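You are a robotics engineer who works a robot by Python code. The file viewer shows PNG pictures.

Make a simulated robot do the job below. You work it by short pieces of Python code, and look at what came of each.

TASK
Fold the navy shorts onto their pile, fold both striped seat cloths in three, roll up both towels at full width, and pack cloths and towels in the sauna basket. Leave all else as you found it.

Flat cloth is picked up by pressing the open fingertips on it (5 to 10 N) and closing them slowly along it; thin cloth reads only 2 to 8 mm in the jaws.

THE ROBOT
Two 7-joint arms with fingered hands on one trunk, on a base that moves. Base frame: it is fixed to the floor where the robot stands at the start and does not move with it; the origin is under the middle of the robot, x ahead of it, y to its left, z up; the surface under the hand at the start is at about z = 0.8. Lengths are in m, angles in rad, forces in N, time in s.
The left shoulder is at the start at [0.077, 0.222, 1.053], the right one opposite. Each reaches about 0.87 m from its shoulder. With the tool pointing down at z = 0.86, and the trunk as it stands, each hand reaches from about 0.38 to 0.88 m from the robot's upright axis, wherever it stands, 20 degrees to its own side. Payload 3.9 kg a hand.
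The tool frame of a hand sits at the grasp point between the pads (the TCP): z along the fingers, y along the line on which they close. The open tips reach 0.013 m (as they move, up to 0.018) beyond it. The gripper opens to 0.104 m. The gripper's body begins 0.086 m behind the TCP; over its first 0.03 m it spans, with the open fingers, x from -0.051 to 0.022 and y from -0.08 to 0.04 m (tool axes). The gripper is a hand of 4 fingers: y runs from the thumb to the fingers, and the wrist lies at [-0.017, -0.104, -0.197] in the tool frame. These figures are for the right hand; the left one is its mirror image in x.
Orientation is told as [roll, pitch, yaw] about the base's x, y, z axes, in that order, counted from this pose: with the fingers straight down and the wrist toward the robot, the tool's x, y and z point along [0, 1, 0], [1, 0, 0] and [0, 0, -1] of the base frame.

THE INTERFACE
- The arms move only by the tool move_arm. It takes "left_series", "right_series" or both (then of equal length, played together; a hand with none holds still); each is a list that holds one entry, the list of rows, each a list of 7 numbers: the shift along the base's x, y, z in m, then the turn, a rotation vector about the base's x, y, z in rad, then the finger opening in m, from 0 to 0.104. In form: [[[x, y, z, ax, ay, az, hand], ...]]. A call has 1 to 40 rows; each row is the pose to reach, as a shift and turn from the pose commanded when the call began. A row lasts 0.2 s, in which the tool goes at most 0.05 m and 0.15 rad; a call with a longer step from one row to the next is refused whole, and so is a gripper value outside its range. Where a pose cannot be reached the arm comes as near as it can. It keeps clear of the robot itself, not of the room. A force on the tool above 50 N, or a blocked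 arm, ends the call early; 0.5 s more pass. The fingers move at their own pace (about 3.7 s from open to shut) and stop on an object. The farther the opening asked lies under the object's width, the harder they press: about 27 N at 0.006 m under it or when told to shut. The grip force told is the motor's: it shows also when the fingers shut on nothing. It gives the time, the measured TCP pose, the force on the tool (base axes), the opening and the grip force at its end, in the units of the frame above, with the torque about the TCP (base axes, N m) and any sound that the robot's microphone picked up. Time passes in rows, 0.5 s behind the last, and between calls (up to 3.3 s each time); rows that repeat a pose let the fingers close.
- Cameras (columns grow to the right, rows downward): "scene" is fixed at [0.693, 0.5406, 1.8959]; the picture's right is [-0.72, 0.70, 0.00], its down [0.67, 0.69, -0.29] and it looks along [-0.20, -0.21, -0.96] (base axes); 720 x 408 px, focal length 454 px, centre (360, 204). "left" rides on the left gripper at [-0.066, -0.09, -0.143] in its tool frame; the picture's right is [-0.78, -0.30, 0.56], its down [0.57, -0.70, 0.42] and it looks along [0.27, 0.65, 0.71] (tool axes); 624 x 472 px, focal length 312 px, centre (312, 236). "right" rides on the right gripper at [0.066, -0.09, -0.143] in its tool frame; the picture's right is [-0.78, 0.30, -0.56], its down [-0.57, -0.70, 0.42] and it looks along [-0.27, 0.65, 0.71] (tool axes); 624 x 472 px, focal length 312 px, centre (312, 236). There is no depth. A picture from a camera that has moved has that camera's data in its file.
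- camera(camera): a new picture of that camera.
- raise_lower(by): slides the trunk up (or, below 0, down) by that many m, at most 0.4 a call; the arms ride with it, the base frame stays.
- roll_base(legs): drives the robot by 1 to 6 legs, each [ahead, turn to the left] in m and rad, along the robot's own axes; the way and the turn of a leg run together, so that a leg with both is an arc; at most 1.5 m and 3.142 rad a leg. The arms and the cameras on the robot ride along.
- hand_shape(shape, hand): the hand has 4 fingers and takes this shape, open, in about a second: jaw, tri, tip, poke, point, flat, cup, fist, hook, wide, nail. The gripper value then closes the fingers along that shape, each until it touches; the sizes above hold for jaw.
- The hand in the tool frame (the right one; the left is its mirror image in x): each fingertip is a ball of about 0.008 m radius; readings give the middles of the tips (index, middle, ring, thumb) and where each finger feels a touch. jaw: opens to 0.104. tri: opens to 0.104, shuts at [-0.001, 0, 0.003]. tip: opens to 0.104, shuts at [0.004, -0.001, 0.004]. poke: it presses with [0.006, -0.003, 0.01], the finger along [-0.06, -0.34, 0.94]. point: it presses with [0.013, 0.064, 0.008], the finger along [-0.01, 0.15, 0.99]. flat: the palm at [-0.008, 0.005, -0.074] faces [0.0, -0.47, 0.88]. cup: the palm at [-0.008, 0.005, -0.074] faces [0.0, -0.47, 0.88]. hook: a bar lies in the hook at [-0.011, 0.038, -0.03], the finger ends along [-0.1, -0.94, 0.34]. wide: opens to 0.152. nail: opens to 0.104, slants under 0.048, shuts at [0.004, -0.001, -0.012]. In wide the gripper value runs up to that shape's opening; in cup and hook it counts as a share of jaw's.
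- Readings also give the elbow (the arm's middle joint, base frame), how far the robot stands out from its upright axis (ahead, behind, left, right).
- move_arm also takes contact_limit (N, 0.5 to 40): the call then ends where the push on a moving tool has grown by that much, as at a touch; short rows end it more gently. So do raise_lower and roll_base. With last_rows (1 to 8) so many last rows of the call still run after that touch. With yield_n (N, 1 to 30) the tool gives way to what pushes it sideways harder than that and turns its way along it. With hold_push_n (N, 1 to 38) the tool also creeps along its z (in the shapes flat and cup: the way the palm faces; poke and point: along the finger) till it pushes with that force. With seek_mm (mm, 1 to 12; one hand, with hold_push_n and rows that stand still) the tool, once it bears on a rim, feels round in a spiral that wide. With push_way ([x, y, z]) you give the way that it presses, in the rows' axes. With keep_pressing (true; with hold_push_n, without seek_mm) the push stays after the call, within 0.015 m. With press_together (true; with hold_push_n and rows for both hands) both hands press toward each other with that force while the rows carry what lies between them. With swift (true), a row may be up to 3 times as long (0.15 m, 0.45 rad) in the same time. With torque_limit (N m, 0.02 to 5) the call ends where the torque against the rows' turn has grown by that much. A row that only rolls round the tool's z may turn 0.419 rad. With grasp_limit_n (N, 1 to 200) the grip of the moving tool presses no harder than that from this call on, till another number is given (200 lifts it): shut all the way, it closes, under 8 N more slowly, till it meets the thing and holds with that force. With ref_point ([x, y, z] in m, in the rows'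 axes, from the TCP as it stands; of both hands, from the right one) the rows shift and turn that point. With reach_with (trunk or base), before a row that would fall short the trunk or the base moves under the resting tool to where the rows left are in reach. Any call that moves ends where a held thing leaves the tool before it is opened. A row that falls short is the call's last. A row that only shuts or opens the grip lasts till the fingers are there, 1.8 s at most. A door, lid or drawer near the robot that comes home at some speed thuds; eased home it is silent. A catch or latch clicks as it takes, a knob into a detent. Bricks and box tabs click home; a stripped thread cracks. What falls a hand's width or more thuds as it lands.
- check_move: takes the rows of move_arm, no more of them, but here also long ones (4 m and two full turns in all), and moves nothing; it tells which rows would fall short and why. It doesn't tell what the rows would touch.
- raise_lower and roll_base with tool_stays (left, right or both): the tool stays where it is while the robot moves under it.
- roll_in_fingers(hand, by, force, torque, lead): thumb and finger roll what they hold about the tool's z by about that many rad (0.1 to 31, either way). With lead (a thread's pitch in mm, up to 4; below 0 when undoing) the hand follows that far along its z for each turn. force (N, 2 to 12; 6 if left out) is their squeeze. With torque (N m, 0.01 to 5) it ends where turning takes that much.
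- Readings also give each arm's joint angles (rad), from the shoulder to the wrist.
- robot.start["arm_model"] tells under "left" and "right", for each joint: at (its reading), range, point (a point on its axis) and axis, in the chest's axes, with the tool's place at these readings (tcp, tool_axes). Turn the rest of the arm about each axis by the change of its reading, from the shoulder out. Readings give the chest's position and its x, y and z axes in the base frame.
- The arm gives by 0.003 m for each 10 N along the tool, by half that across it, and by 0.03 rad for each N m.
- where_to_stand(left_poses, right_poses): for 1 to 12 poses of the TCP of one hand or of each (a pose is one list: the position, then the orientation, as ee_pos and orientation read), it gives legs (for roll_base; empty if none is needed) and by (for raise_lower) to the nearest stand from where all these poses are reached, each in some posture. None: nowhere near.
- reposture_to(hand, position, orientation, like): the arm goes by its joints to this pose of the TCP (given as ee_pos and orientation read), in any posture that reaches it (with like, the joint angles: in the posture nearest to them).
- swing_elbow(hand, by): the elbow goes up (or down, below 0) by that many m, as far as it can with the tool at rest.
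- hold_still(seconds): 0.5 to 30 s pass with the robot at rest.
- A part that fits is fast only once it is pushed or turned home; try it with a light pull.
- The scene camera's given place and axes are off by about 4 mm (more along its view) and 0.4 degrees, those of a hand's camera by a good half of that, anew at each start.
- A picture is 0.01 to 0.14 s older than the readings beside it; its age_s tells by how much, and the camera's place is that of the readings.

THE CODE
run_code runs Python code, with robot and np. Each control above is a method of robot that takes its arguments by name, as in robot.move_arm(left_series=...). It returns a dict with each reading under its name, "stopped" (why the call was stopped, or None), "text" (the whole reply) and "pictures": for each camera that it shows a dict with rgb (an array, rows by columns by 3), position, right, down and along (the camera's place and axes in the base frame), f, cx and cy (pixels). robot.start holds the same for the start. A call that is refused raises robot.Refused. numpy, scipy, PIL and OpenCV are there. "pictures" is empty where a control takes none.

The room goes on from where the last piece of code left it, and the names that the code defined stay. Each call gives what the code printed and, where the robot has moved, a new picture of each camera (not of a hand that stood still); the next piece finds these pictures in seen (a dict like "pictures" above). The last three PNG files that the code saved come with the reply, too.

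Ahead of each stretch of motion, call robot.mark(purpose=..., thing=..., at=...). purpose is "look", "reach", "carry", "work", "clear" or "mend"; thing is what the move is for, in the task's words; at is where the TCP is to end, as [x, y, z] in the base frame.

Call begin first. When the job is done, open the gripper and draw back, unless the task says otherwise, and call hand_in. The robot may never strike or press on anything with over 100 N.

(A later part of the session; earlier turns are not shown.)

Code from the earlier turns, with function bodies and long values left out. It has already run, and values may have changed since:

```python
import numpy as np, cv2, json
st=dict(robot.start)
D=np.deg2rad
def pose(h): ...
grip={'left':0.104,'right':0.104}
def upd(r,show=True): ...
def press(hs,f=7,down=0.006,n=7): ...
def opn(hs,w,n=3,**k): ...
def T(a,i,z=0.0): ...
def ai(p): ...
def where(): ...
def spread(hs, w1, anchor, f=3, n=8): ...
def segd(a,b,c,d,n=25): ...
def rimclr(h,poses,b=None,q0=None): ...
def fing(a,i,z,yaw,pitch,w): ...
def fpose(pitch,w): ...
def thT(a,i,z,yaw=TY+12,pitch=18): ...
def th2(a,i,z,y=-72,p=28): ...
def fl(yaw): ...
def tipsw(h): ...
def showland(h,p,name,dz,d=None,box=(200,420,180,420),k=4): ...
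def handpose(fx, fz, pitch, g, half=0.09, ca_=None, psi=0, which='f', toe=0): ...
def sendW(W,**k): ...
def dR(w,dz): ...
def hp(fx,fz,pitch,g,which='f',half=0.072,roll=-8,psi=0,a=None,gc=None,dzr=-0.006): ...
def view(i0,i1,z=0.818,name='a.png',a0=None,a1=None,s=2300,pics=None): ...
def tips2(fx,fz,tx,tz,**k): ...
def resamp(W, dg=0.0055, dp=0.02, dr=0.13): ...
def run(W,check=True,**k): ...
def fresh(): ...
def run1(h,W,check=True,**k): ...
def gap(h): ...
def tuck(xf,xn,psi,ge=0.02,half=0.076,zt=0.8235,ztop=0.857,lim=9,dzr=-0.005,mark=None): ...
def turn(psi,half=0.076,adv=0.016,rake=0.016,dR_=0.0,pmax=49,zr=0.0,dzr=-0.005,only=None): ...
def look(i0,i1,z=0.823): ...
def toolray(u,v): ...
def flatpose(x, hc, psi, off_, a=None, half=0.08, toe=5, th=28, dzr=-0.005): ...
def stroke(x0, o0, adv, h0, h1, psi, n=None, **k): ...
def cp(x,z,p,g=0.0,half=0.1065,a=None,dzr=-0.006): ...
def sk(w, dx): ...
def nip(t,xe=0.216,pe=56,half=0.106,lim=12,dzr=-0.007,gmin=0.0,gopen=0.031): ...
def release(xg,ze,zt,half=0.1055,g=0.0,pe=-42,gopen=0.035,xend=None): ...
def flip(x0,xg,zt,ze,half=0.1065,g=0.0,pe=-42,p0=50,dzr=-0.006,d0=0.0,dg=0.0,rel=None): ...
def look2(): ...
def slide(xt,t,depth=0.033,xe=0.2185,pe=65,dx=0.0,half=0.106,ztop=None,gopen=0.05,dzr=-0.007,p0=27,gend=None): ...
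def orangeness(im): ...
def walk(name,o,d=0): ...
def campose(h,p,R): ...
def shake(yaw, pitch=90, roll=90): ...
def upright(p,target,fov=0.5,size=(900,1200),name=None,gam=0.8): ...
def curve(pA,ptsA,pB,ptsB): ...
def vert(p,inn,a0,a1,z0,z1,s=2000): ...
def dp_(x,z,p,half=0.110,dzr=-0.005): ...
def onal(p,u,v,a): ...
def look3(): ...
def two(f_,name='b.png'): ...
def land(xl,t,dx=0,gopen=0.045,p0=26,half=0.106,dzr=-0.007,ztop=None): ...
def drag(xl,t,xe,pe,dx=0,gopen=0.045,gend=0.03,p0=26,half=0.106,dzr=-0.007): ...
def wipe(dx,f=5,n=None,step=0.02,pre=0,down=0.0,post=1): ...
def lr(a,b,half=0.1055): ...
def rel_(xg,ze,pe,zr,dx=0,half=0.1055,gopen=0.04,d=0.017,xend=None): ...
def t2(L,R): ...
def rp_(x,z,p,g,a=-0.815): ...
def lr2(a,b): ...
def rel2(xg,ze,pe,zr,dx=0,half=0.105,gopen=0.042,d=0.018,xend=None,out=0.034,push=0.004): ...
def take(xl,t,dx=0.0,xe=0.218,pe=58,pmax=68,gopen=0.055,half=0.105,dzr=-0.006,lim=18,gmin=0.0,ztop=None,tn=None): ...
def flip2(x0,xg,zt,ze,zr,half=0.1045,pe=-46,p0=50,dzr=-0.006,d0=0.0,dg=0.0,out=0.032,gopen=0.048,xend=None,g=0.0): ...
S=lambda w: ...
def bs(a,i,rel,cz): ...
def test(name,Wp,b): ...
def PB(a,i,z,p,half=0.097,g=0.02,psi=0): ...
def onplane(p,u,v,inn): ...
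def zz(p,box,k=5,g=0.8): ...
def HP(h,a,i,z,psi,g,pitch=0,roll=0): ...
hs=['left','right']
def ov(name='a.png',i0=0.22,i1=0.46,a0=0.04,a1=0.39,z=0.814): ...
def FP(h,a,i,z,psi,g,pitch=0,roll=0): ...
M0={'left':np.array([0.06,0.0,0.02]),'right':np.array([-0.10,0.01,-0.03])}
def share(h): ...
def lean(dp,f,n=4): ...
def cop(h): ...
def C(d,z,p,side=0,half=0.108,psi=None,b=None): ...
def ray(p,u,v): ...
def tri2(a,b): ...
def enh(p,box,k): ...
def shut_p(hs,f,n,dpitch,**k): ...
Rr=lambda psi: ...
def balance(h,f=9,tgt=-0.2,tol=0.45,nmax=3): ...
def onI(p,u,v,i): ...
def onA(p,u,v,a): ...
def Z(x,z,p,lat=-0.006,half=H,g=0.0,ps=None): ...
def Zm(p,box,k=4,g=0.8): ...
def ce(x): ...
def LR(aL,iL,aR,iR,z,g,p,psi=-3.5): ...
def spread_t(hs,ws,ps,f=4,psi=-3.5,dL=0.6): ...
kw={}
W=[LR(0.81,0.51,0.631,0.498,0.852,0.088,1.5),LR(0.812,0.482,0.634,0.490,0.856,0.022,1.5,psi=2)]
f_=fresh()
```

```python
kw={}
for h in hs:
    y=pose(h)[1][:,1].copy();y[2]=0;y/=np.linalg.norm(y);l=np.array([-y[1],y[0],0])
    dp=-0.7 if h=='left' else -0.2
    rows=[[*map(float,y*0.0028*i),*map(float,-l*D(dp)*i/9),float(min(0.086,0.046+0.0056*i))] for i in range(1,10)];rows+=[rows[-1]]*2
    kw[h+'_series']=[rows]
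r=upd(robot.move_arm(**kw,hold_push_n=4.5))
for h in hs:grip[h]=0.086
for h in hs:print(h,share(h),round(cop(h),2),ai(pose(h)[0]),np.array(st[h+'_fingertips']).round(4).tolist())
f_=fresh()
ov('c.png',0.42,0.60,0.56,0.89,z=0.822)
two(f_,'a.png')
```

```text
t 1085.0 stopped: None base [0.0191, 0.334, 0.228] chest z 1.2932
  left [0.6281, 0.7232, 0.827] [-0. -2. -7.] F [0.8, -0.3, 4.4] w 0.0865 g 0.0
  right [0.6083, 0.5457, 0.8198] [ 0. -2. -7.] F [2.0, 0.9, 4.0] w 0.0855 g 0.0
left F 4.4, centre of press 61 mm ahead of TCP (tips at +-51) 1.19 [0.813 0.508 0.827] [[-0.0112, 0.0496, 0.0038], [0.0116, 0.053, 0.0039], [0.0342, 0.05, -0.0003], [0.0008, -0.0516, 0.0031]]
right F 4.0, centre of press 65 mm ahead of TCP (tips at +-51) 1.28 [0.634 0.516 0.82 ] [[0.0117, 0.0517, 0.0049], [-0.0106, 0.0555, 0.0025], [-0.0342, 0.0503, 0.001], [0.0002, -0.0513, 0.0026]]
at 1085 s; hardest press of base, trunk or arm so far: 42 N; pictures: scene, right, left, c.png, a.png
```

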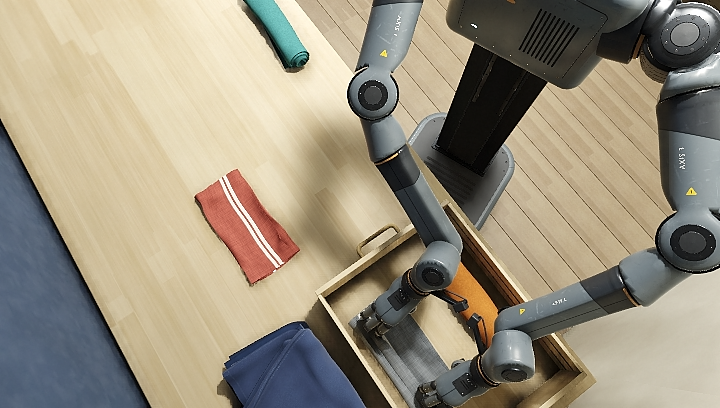

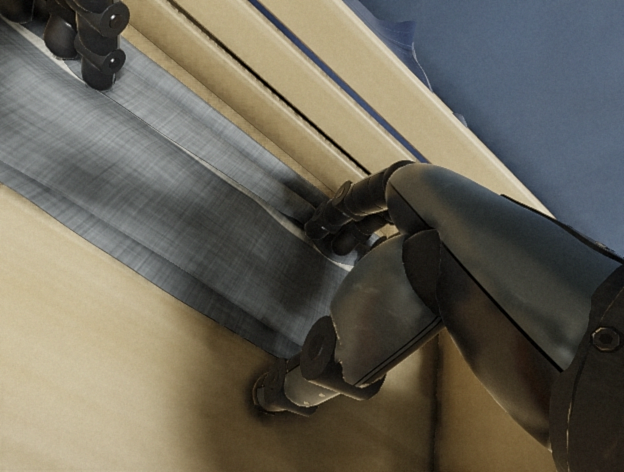

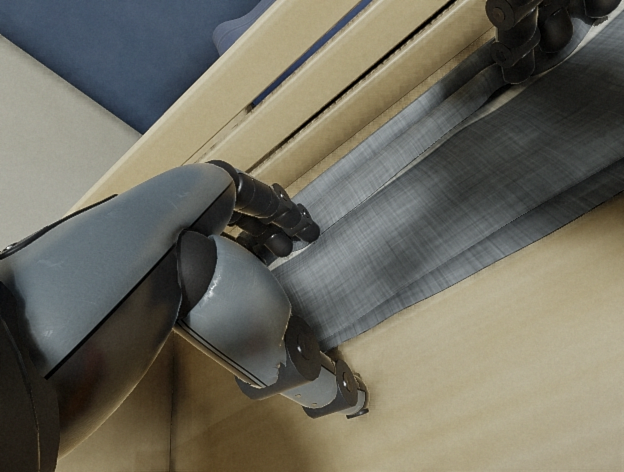

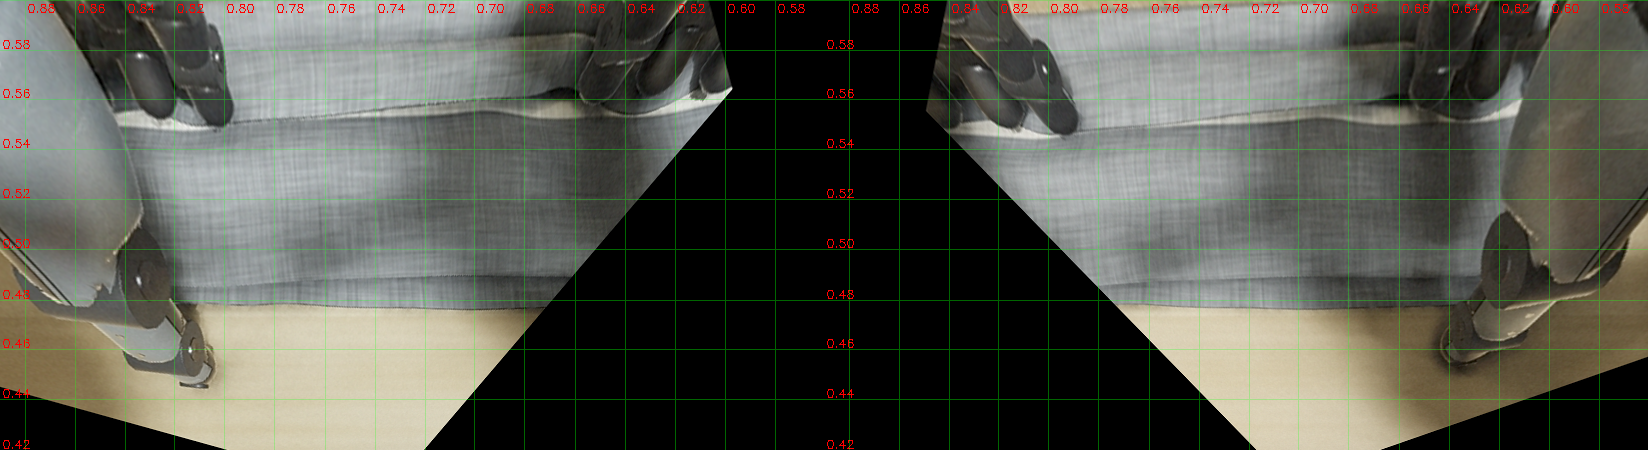

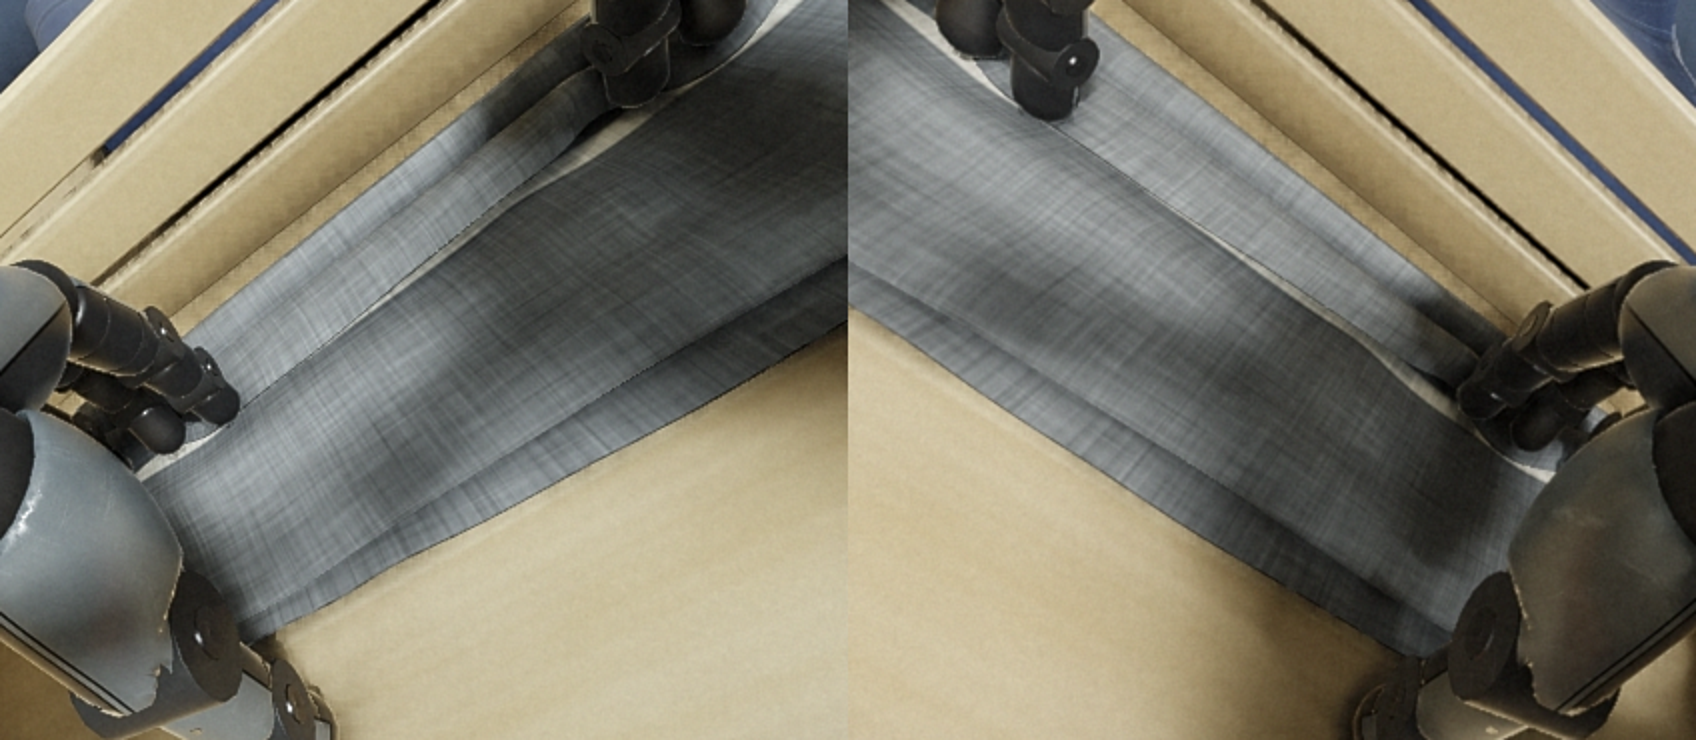

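```python
robot.mark(purpose='mend',thing='grey striped seat cloth (stroke the lip open)',at=[float(x) for x in T(0.72,0.535,0.83)])
W=[LR(0.813,0.508,0.634,0.516,0.846,0.086,1.5,psi=2),LR(0.812,0.531,0.634,0.537,0.856,0.017,3.5,psi=2)]
run(W,dp=0.012,dg=0.0065)
run([LR(0.812,0.531,0.634,0.537,0.845,0.029,3.5,psi=2)],dp=0.004,dg=0.005)
print([st[h+'_gripper_width'] for h in hs])
for h in hs:M0[h]=np.array(st[h+'_moment'])
f_=fresh()
showland('left',f_['left'],'a.png',0.822,box=(200,440,190,430),k=4)
showland('right',f_['right'],'b.png',0.816,box=(184,424,190,430),k=4)
ov('c.png',0.45,0.63,0.56,0.89,z=0.821)
```

```text
t 1088.3 stopped: None base [0.0191, 0.334, 0.228] chest z 1.2932
  left [0.6491, 0.7202, 0.8531] [ 0. -3. -7.] F [-0.2, -0.6, 0.1] w 0.0189 g 4.0
  right [0.6285, 0.5439, 0.8476] [ 0. -3. -7.] F [0.2, 0.6, -0.2] w 0.0193 g 7.7
t 1089.5 stopped: None base [0.0191, 0.334, 0.228] chest z 1.2932
  left [0.6514, 0.7198, 0.8448] [ 0. -4. -7.] F [0.1, -0.6, 0.4] w 0.0277 g 0.1
  right [0.6296, 0.5432, 0.8389] [ 0. -3. -7.] F [0.5, 0.5, -0.2] w 0.0294 g 0.1
[0.0277, 0.0294]
left [0.805 0.554 0.842]
left [0.824 0.553 0.842]
left [0.844 0.552 0.846]
left [0.811 0.509 0.84 ]
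right [0.645 0.559 0.837]
right [0.624 0.56  0.836]
right [0.605 0.56  0.84 ]
right [0.634 0.515 0.834]
at 1090 s; hardest press of base, trunk or arm so far: 42 N; pictures: scene, right, left, a.png, b.png, c.png
```

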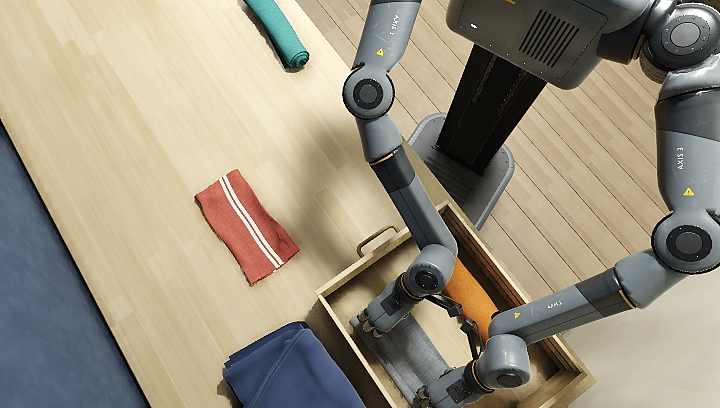

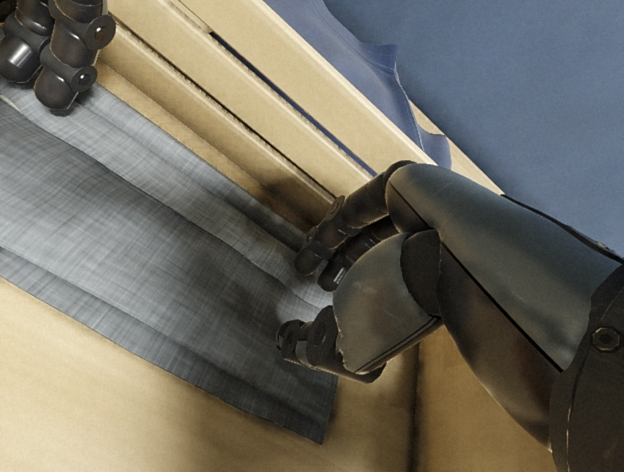

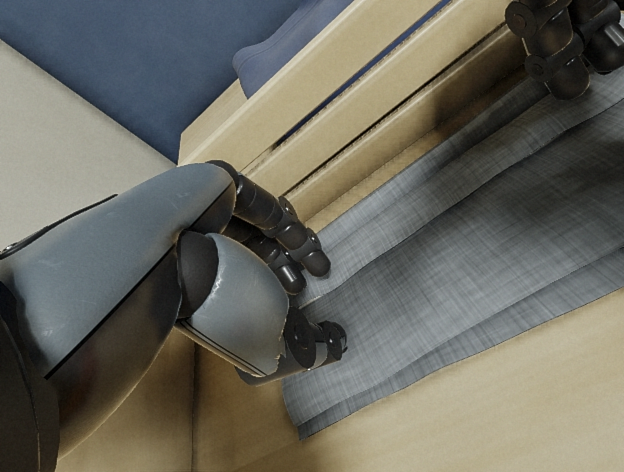

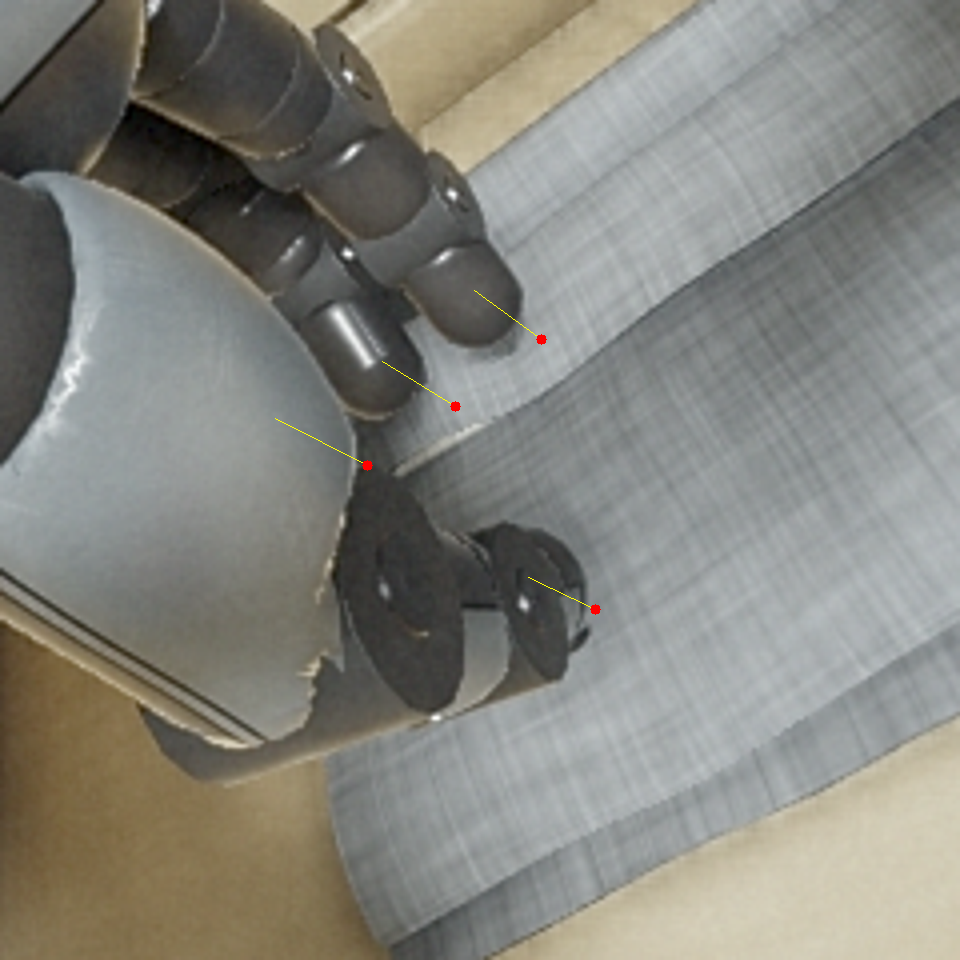

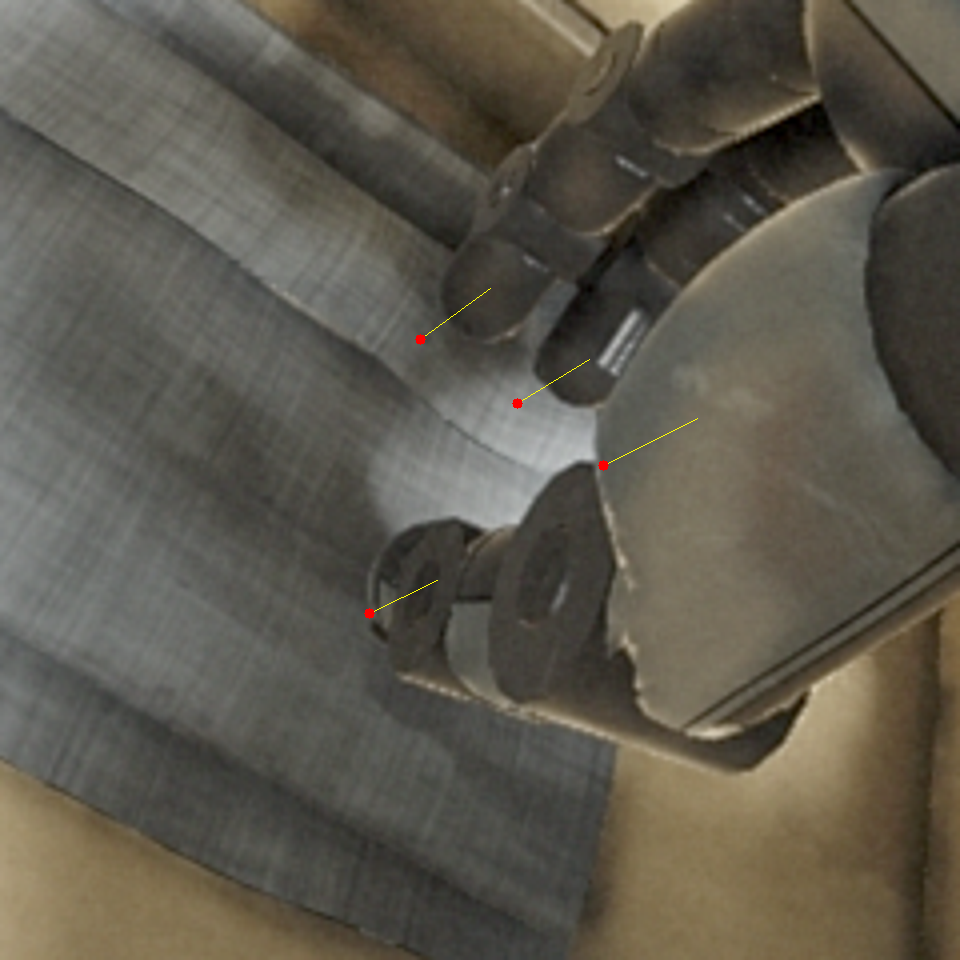

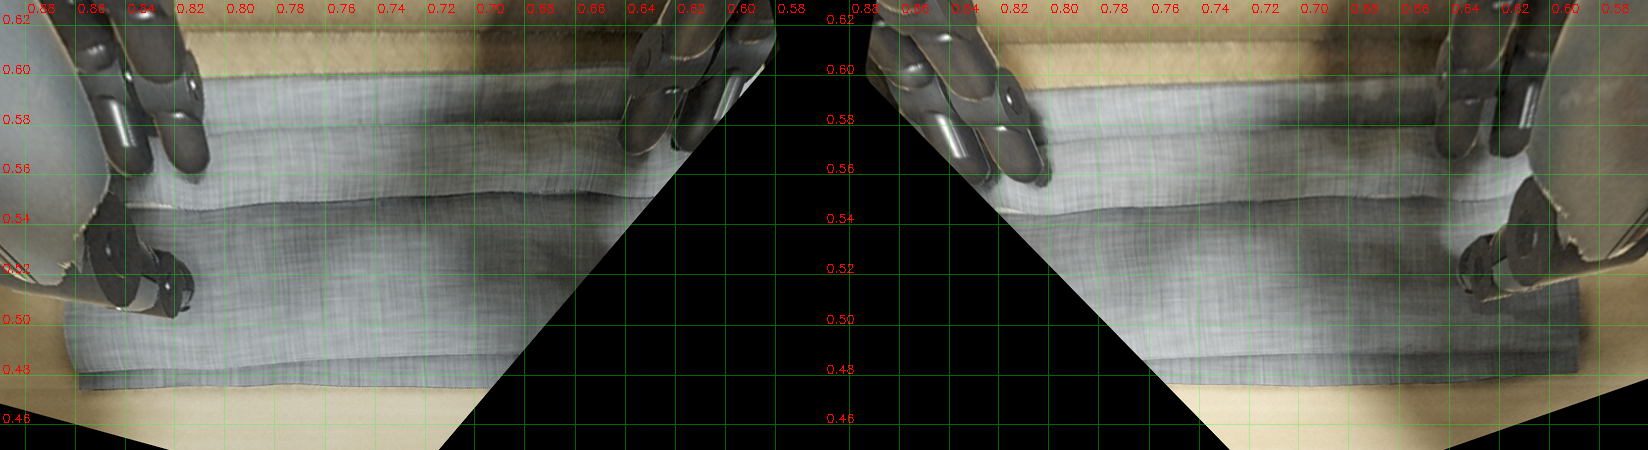

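```python
kw={}
for h in hs:
    y=pose(h)[1][:,1].copy();y[2]=0;y/=np.linalg.norm(y)
    kw[h+'_series']=[[[*map(float,-y*0.004+[0,0,-0.011*min(1,(i+1)/2)]),0,0,0,0.033] for i in range(7)]]
r=upd(robot.move_arm(**kw,hold_push_n=6))
for h in hs:grip[h]=0.033;print(h,share(h),round(cop(h),2),ai(pose(h)[0]))
if all(cop(h)<-0.55 for h in hs):
    kw={}
    for h in hs:
        y=pose(h)[1][:,1].copy();y[2]=0;y/=np.linalg.norm(y)
        rows=[[*map(float,y*0.0015*i),0,0,0,float(min(0.062,0.044+0.0056*i))] for i in range(1,6)];rows+=[rows[-1]]*2
        kw[h+'_series']=[rows]
    r=upd(robot.move_arm(**kw,hold_push_n=6))
    for h in hs:grip[h]=0.062;print(h,share(h),round(cop(h),2),ai(pose(h)[0]))
f_=fresh()
ov('c.png',0.45,0.63,0.56,0.89,z=0.821)
two(f_,'a.png')
```

```text
t 1091.4 stopped: None base [0.0191, 0.334, 0.228] chest z 1.2932
  left [0.648, 0.7198, 0.8296] [ 0. -4. -7.] F [0.5, 0.1, 6.3] w 0.0319 g 0.0
  right [0.6256, 0.5432, 0.823] [ 0. -3. -7.] F [1.3, 0.4, 6.7] w 0.0321 g 0.0
left F 6.3, centre of press -21 mm ahead of TCP (tips at +-24) -0.85 [0.812 0.528 0.83 ]
right F 6.7, centre of press -27 mm ahead of TCP (tips at +-24) -1.1 [0.634 0.533 0.823]
t 1093.4 stopped: None base [0.0191, 0.334, 0.228] chest z 1.293
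  left [0.6555, 0.7178, 0.8268] [ 0. -4. -7.] F [0.4, -1.0, 1.9] w 0.0296 g 4.0
  right [0.6346, 0.5419, 0.8201] [ 0. -3. -7.] F [0.0, 1.8, 2.9] w 0.0317 g 7.1
left F 1.9, centre of press 16 mm ahead of TCP (tips at +-39) 0.4 [0.811 0.536 0.827]
right F 2.9, centre of press 66 mm ahead of TCP (tips at +-39) 1.68 [0.634 0.542 0.82 ]
at 1094 s; hardest press of base, trunk or arm so far: 42 N; pictures: scene, right, left, c.png, a.png
```

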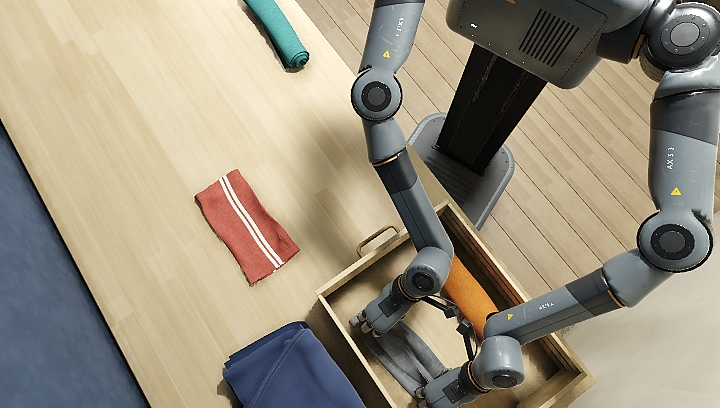

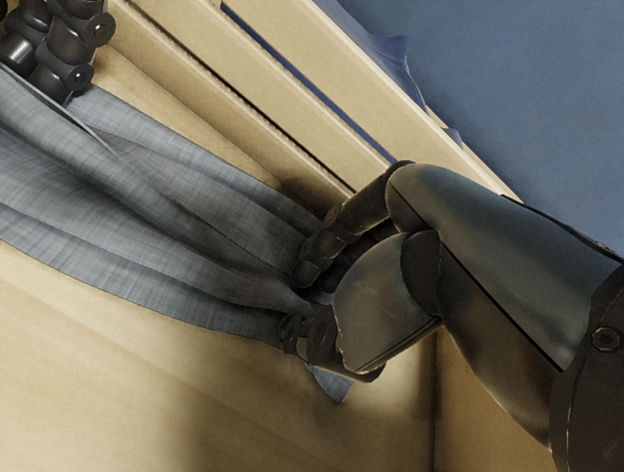

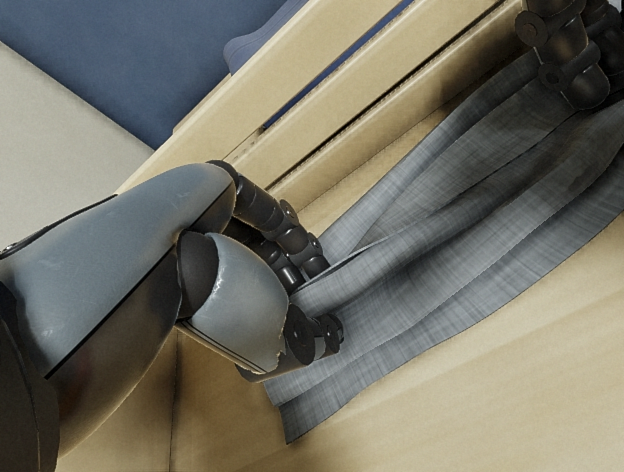

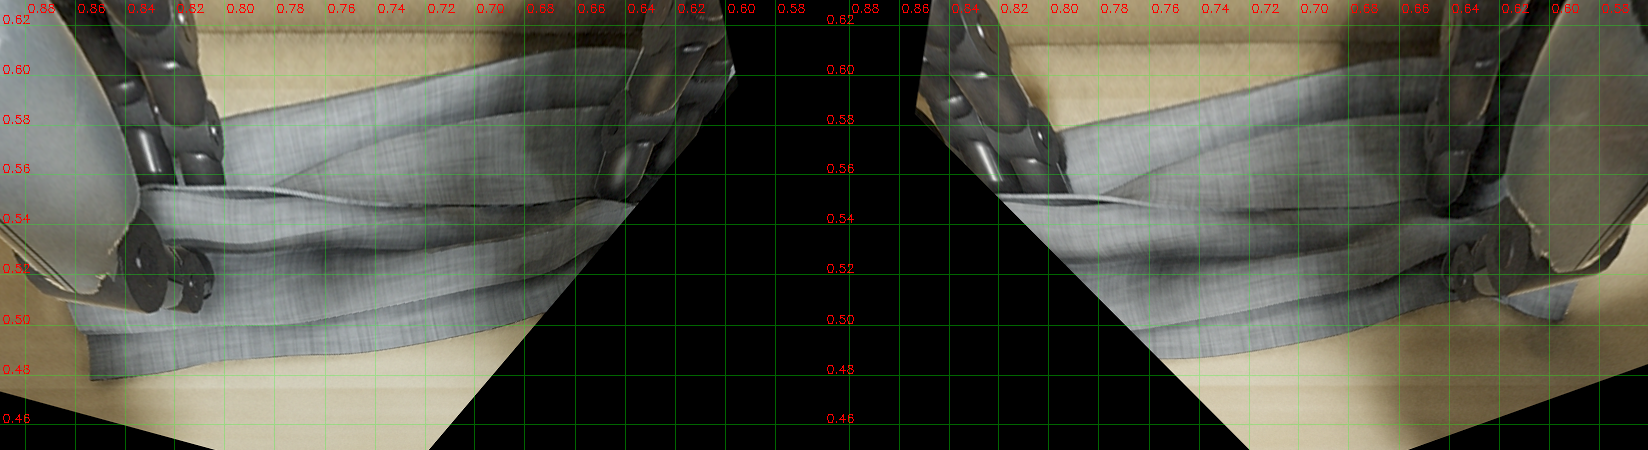

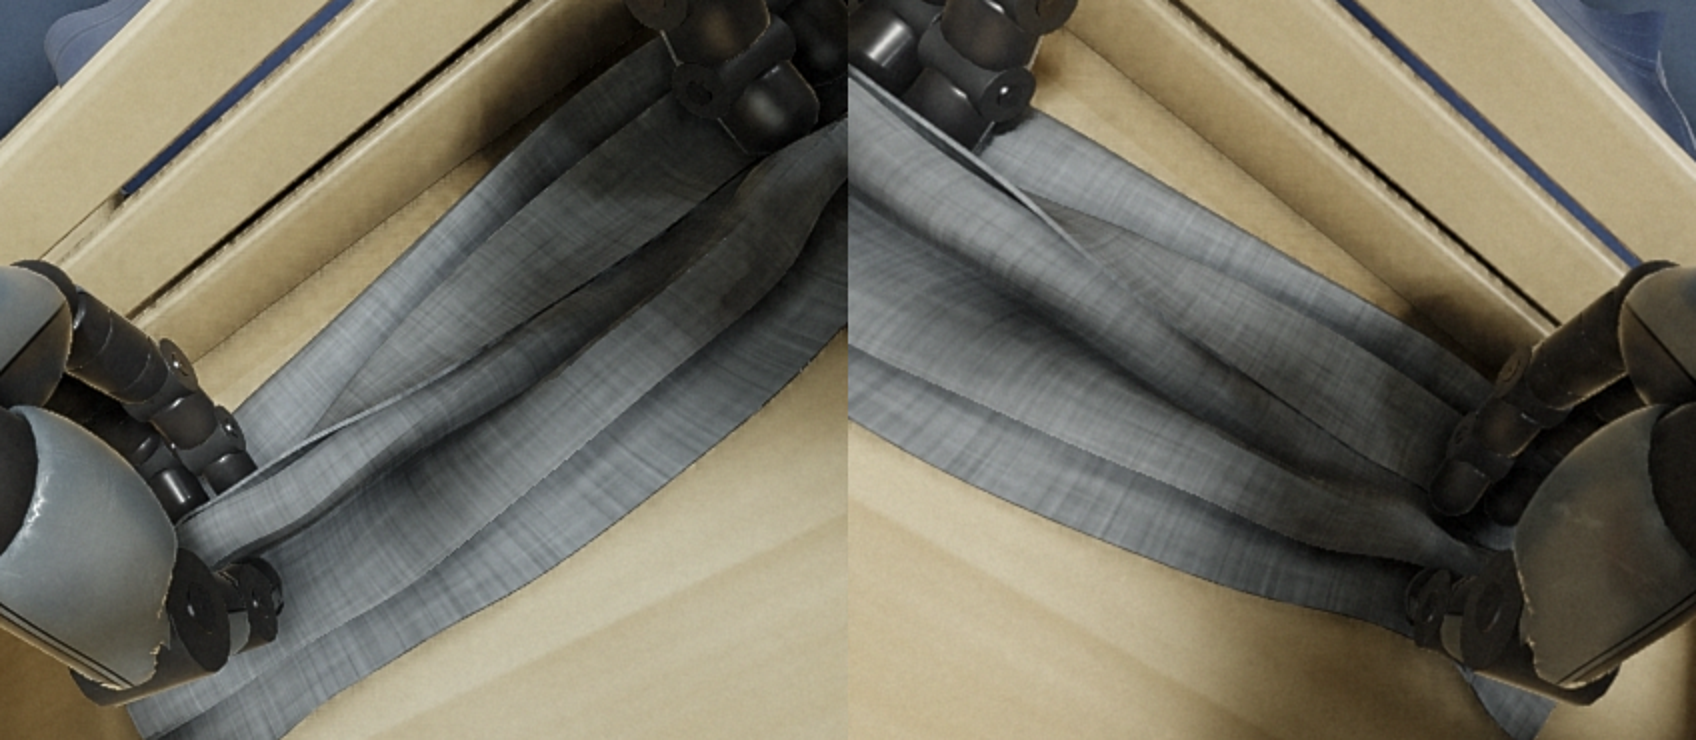

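```python
kw={}
for h,sh in(('left',0.003),('right',-0.007)):
    y=pose(h)[1][:,1].copy();y[2]=0;y/=np.linalg.norm(y)
    rows=[[*map(float,y*sh*np.clip((i-2)/10,0,1)),0,0,0,0.092] for i in range(1,15)]
    kw[h+'_series']=[rows]
r=upd(robot.move_arm(**kw,hold_push_n=3))
for h in hs:grip[h]=0.092;print(h,share(h),round(cop(h),2),ai(pose(h)[0]))
f_=fresh()
ov('c.png',0.44,0.63,0.56,0.89,z=0.821)
two(f_,'a.png')
```

```text
t 1097.5 stopped: None base [0.0191, 0.334, 0.228] chest z 1.2931
  left [0.6571, 0.7181, 0.8286] [ 0. -3. -7.] F [-1.0, -0.5, 2.7] w 0.0888 g 0.1
  right [0.627, 0.5421, 0.8224] [ 0. -3. -7.] F [1.6, 0.1, 3.5] w 0.0811 g 0.6
left F 2.7, centre of press -41 mm ahead of TCP (tips at +-54) -0.76 [0.812 0.537 0.829]
right F 3.5, centre of press -41 mm ahead of TCP (tips at +-54) -0.77 [0.633 0.535 0.822]
at 1097 s; hardest press of base, trunk or arm so far: 42 N; pictures: scene, right, left, c.png, a.png
```

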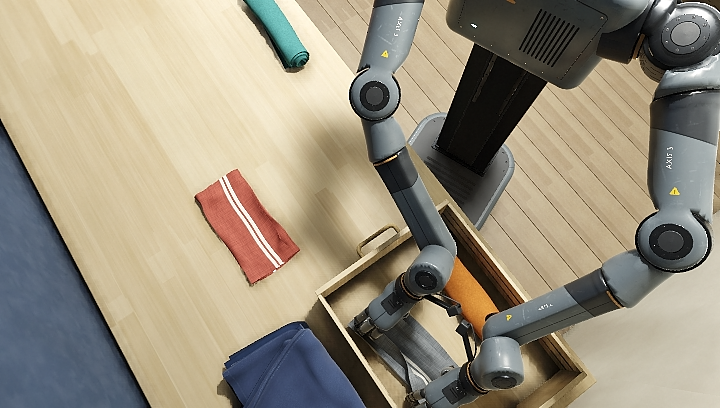

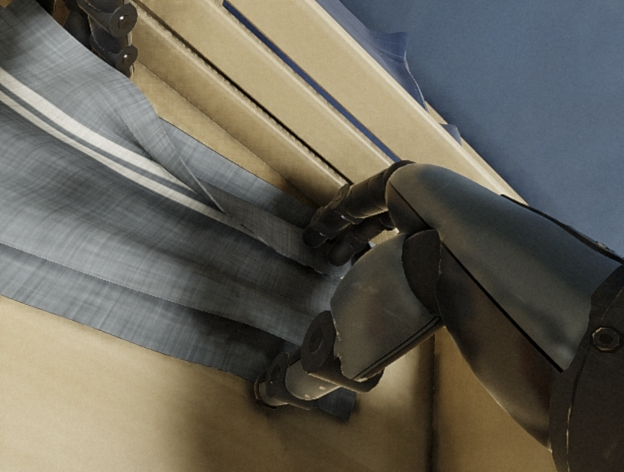

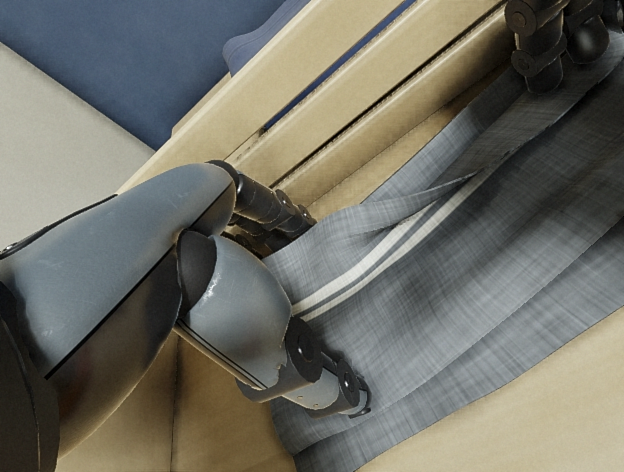

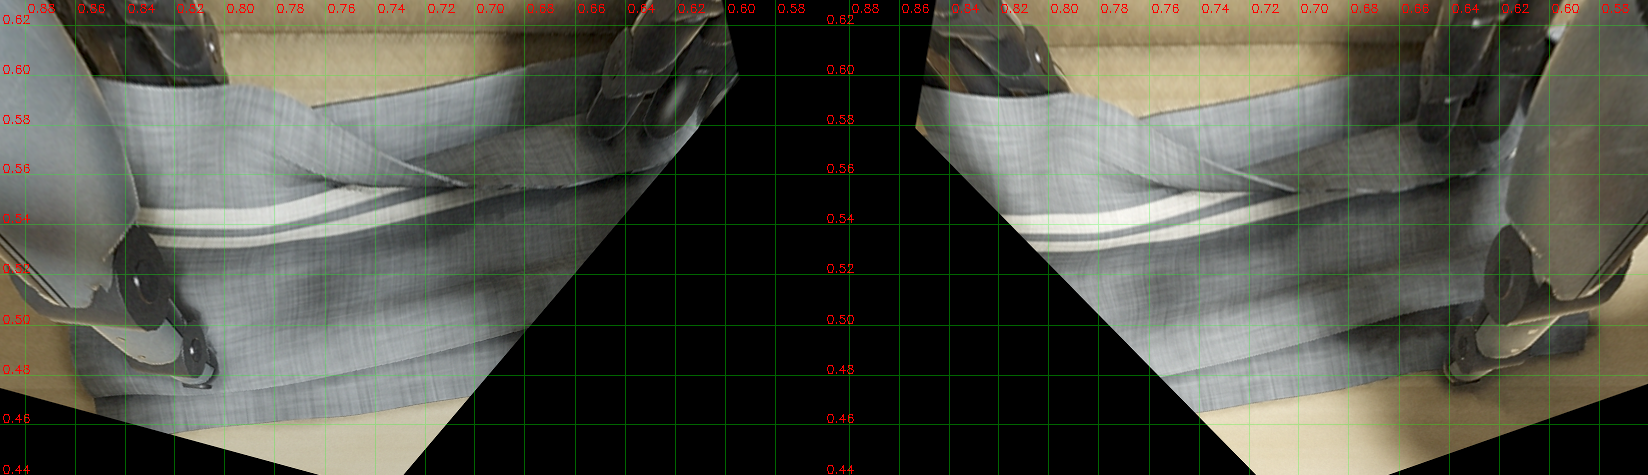

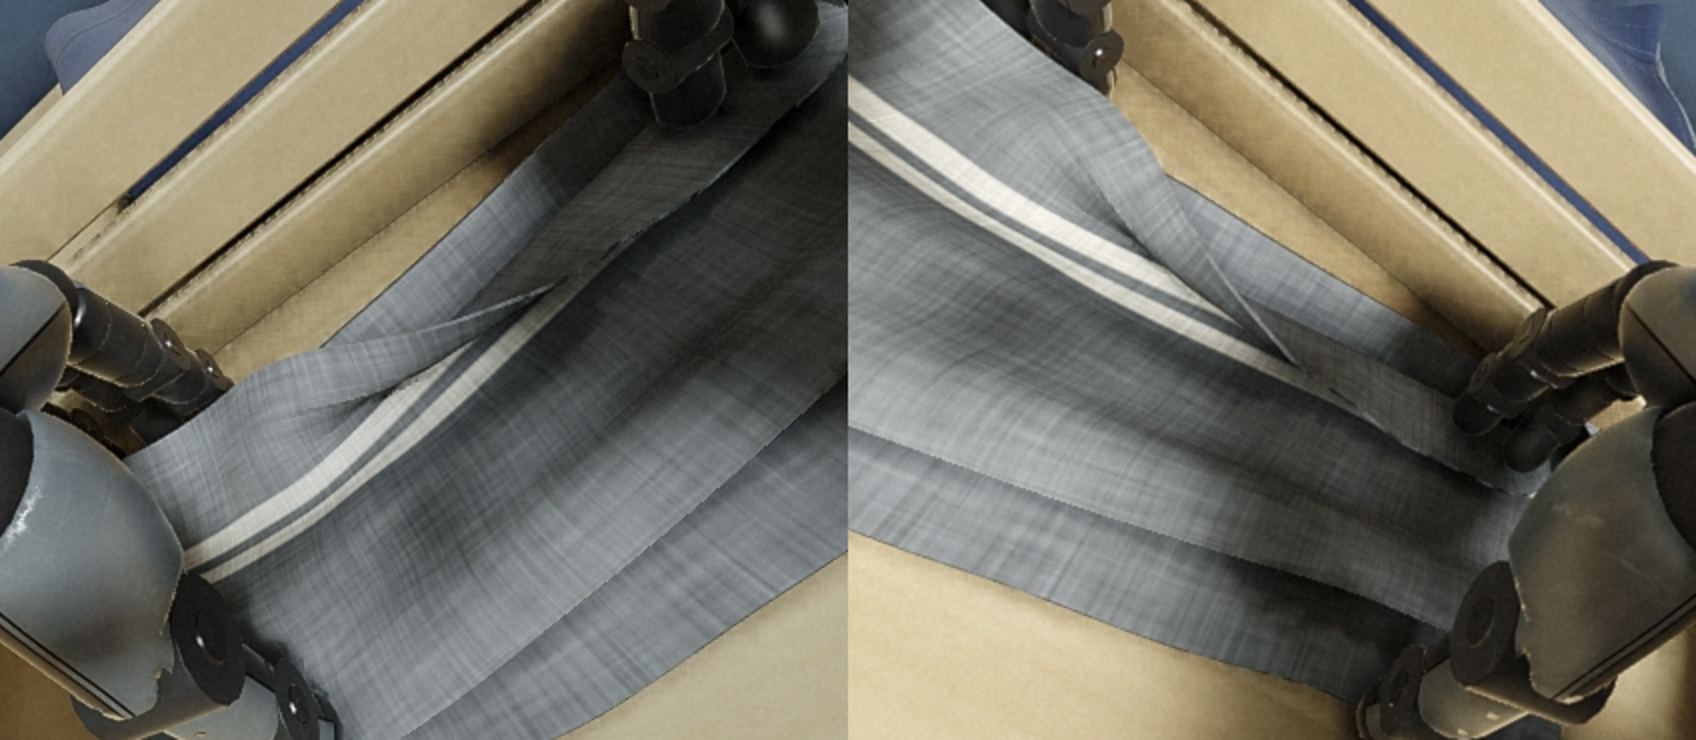

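```python
robot.mark(purpose='mend',thing='grey striped seat cloth (stroke the lip open)',at=[float(x) for x in T(0.634,0.545,0.823)])
run1('right',[(None,HP('right',0.633,0.535,0.848,4,0.092,3.5)),(None,HP('right',0.634,0.546,0.858,8,0.028,3.0))],dp=0.012,dg=0.0065)
run1('right',[(None,HP('right',0.634,0.546,0.848,8,0.040,3.0))],dp=0.004,dg=0.005)
print([st[h+'_gripper_width'] for h in hs])
M0['right']=np.array(st['right_moment'])
f_=fresh()
showland('right',f_['right'],'b.png',0.816,box=(184,424,190,430),k=4)
ov('c.png',0.44,0.63,0.56,0.89,z=0.821)
```

```text
t 1100.3 stopped: None base [0.0191, 0.334, 0.228] chest z 1.2931
  left [0.6573, 0.7182, 0.8285] [ 0. -3. -7.] F [-0.8, -0.6, 3.2] w 0.0886 g 0.1
  right [0.6374, 0.5416, 0.8506] [ 0. -3. -1.] F [0.5, 0.5, -0.6] w 0.0298 g 1.1
t 1101.3 stopped: None base [0.0191, 0.334, 0.228] chest z 1.2931
  left [0.6574, 0.7181, 0.8285] [ 0. -3. -7.] F [-1.0, -0.7, 3.2] w 0.0886 g 0.0
  right [0.6389, 0.5408, 0.8417] [ 0. -3. -1.] F [0.5, 0.9, -0.4] w 0.0395 g 0.2
[0.0886, 0.0395]
right [0.647 0.574 0.84 ]
right [0.627 0.575 0.84 ]
right [0.606 0.58  0.842]
right [0.629 0.52  0.837]
at 1101 s; hardest press of base, trunk or arm so far: 42 N; pictures: scene, right, b.png, c.png
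```

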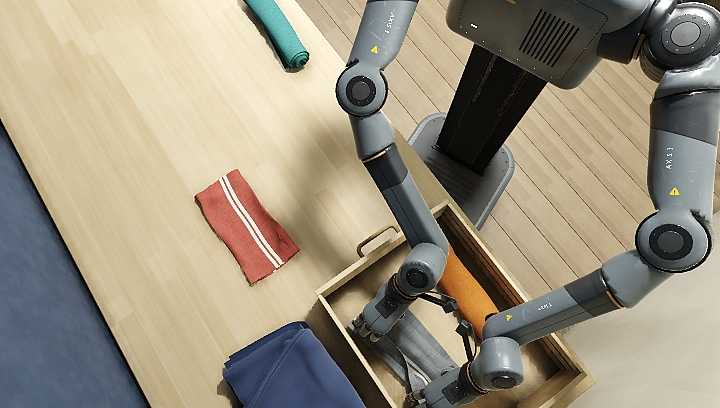

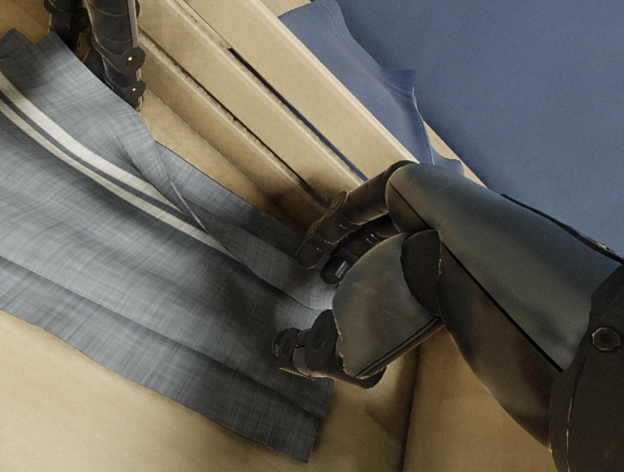

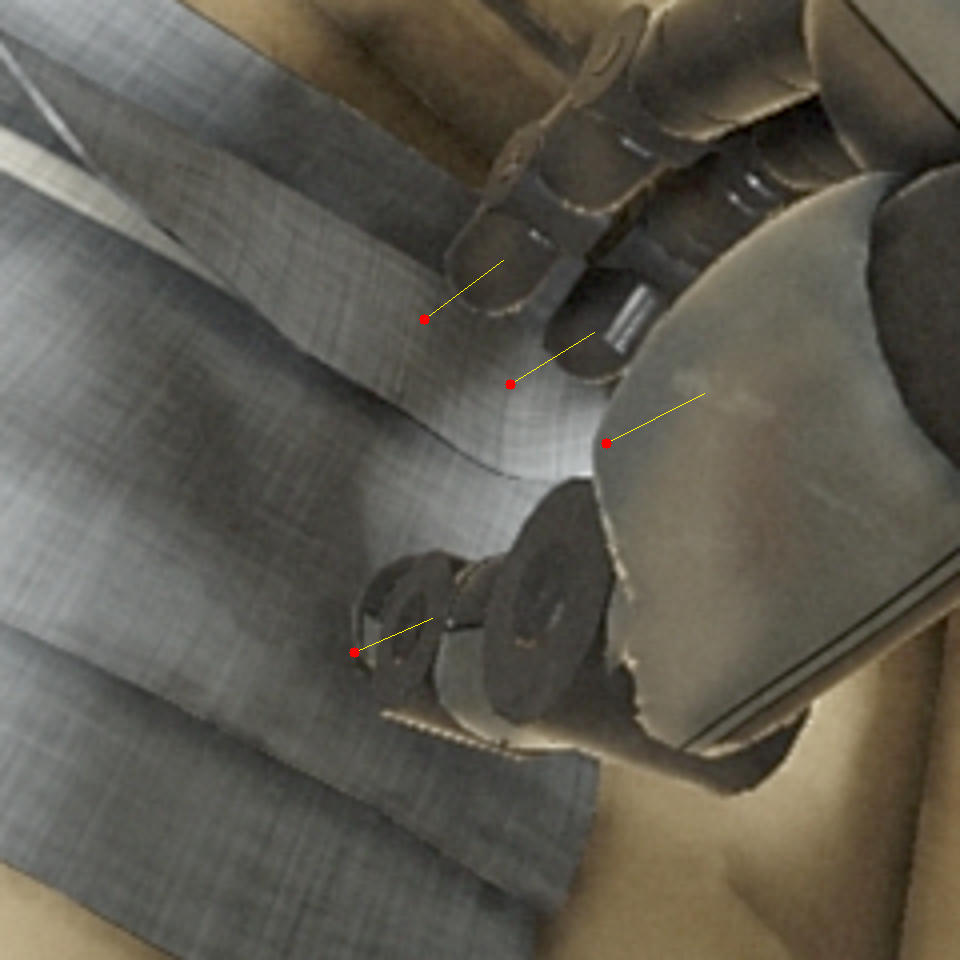

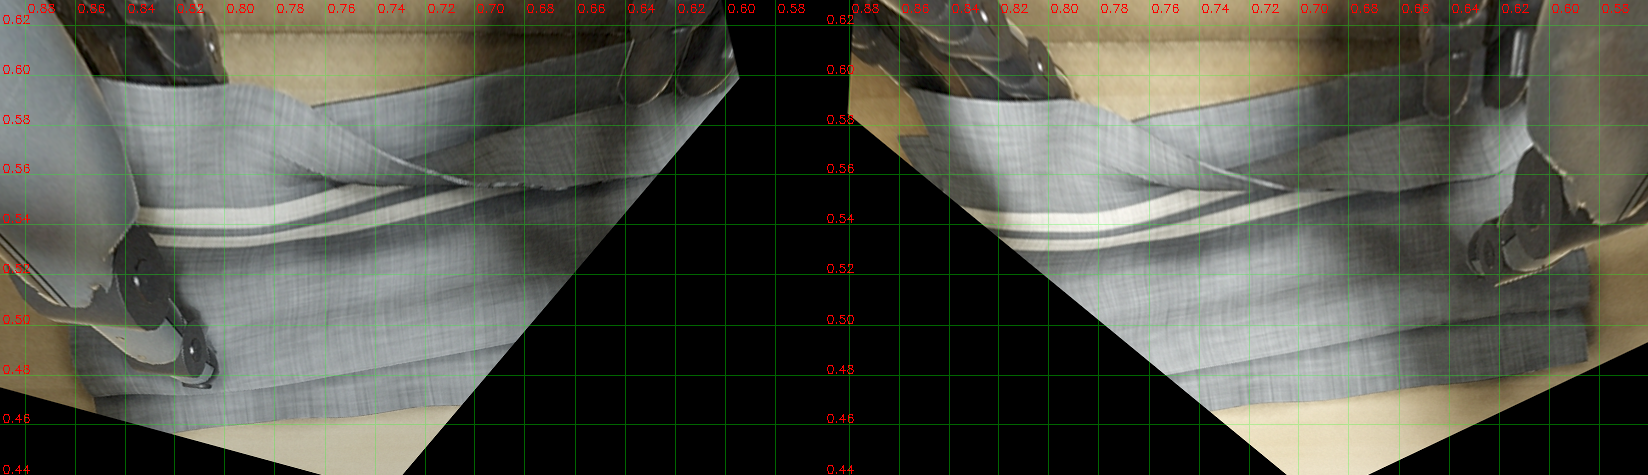

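```python
h='right';y=pose(h)[1][:,1].copy();y[2]=0;y/=np.linalg.norm(y)
r=upd(robot.move_arm(right_series=[[[*map(float,-y*0.009+[0,0,-0.013*min(1,(i+1)/3)]),0,0,0,0.040] for i in range(8)]],hold_push_n=4))
print(share(h),round(cop(h),2),ai(pose(h)[0]))
l=np.array([-y[1],y[0],0]);dp=-0.7 if cop(h)<-0.85 else 0
rows=[[*map(float,-y*0.002*min(1,i/10)),*map(float,-l*D(dp)*min(1,i/3)),0.1] for i in range(1,14)]
r=upd(robot.move_arm(right_series=[rows],hold_push_n=3.5));grip[h]=0.1
print(share(h),round(cop(h),2),ai(pose(h)[0]))
f_=fresh()
ov('c.png',0.44,0.63,0.56,0.89,z=0.821)
two(f_,'a.png')
```

```text
t 1103.1 stopped: None base [0.0191, 0.334, 0.228] chest z 1.2931
  left [0.6571, 0.7181, 0.8286] [ 0. -3. -7.] F [-0.6, -0.2, 2.9] w 0.0886 g 0.1
  right [0.63, 0.5419, 0.8225] [ 0. -3. -1.] F [0.2, 0.1, 3.9] w 0.0403 g 0.0
F 3.9, centre of press -21 mm ahead of TCP (tips at +-28) -0.74 [0.634 0.538 0.822]
t 1107.2 stopped: None base [0.0191, 0.334, 0.228] chest z 1.2931
  left [0.6573, 0.7182, 0.8287] [ 0. -3. -7.] F [-0.8, -0.4, 2.8] w 0.0886 g 0.0
  right [0.6284, 0.5414, 0.821] [ 0. -3. -1.] F [1.0, 0.4, 2.7] w 0.093 g 0.1
F 2.7, centre of press -45 mm ahead of TCP (tips at +-58) -0.77 [0.633 0.536 0.821]
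at 1108 s; hardest press of base, trunk or arm so far: 42 N; pictures: scene, right, c.png, a.png
```

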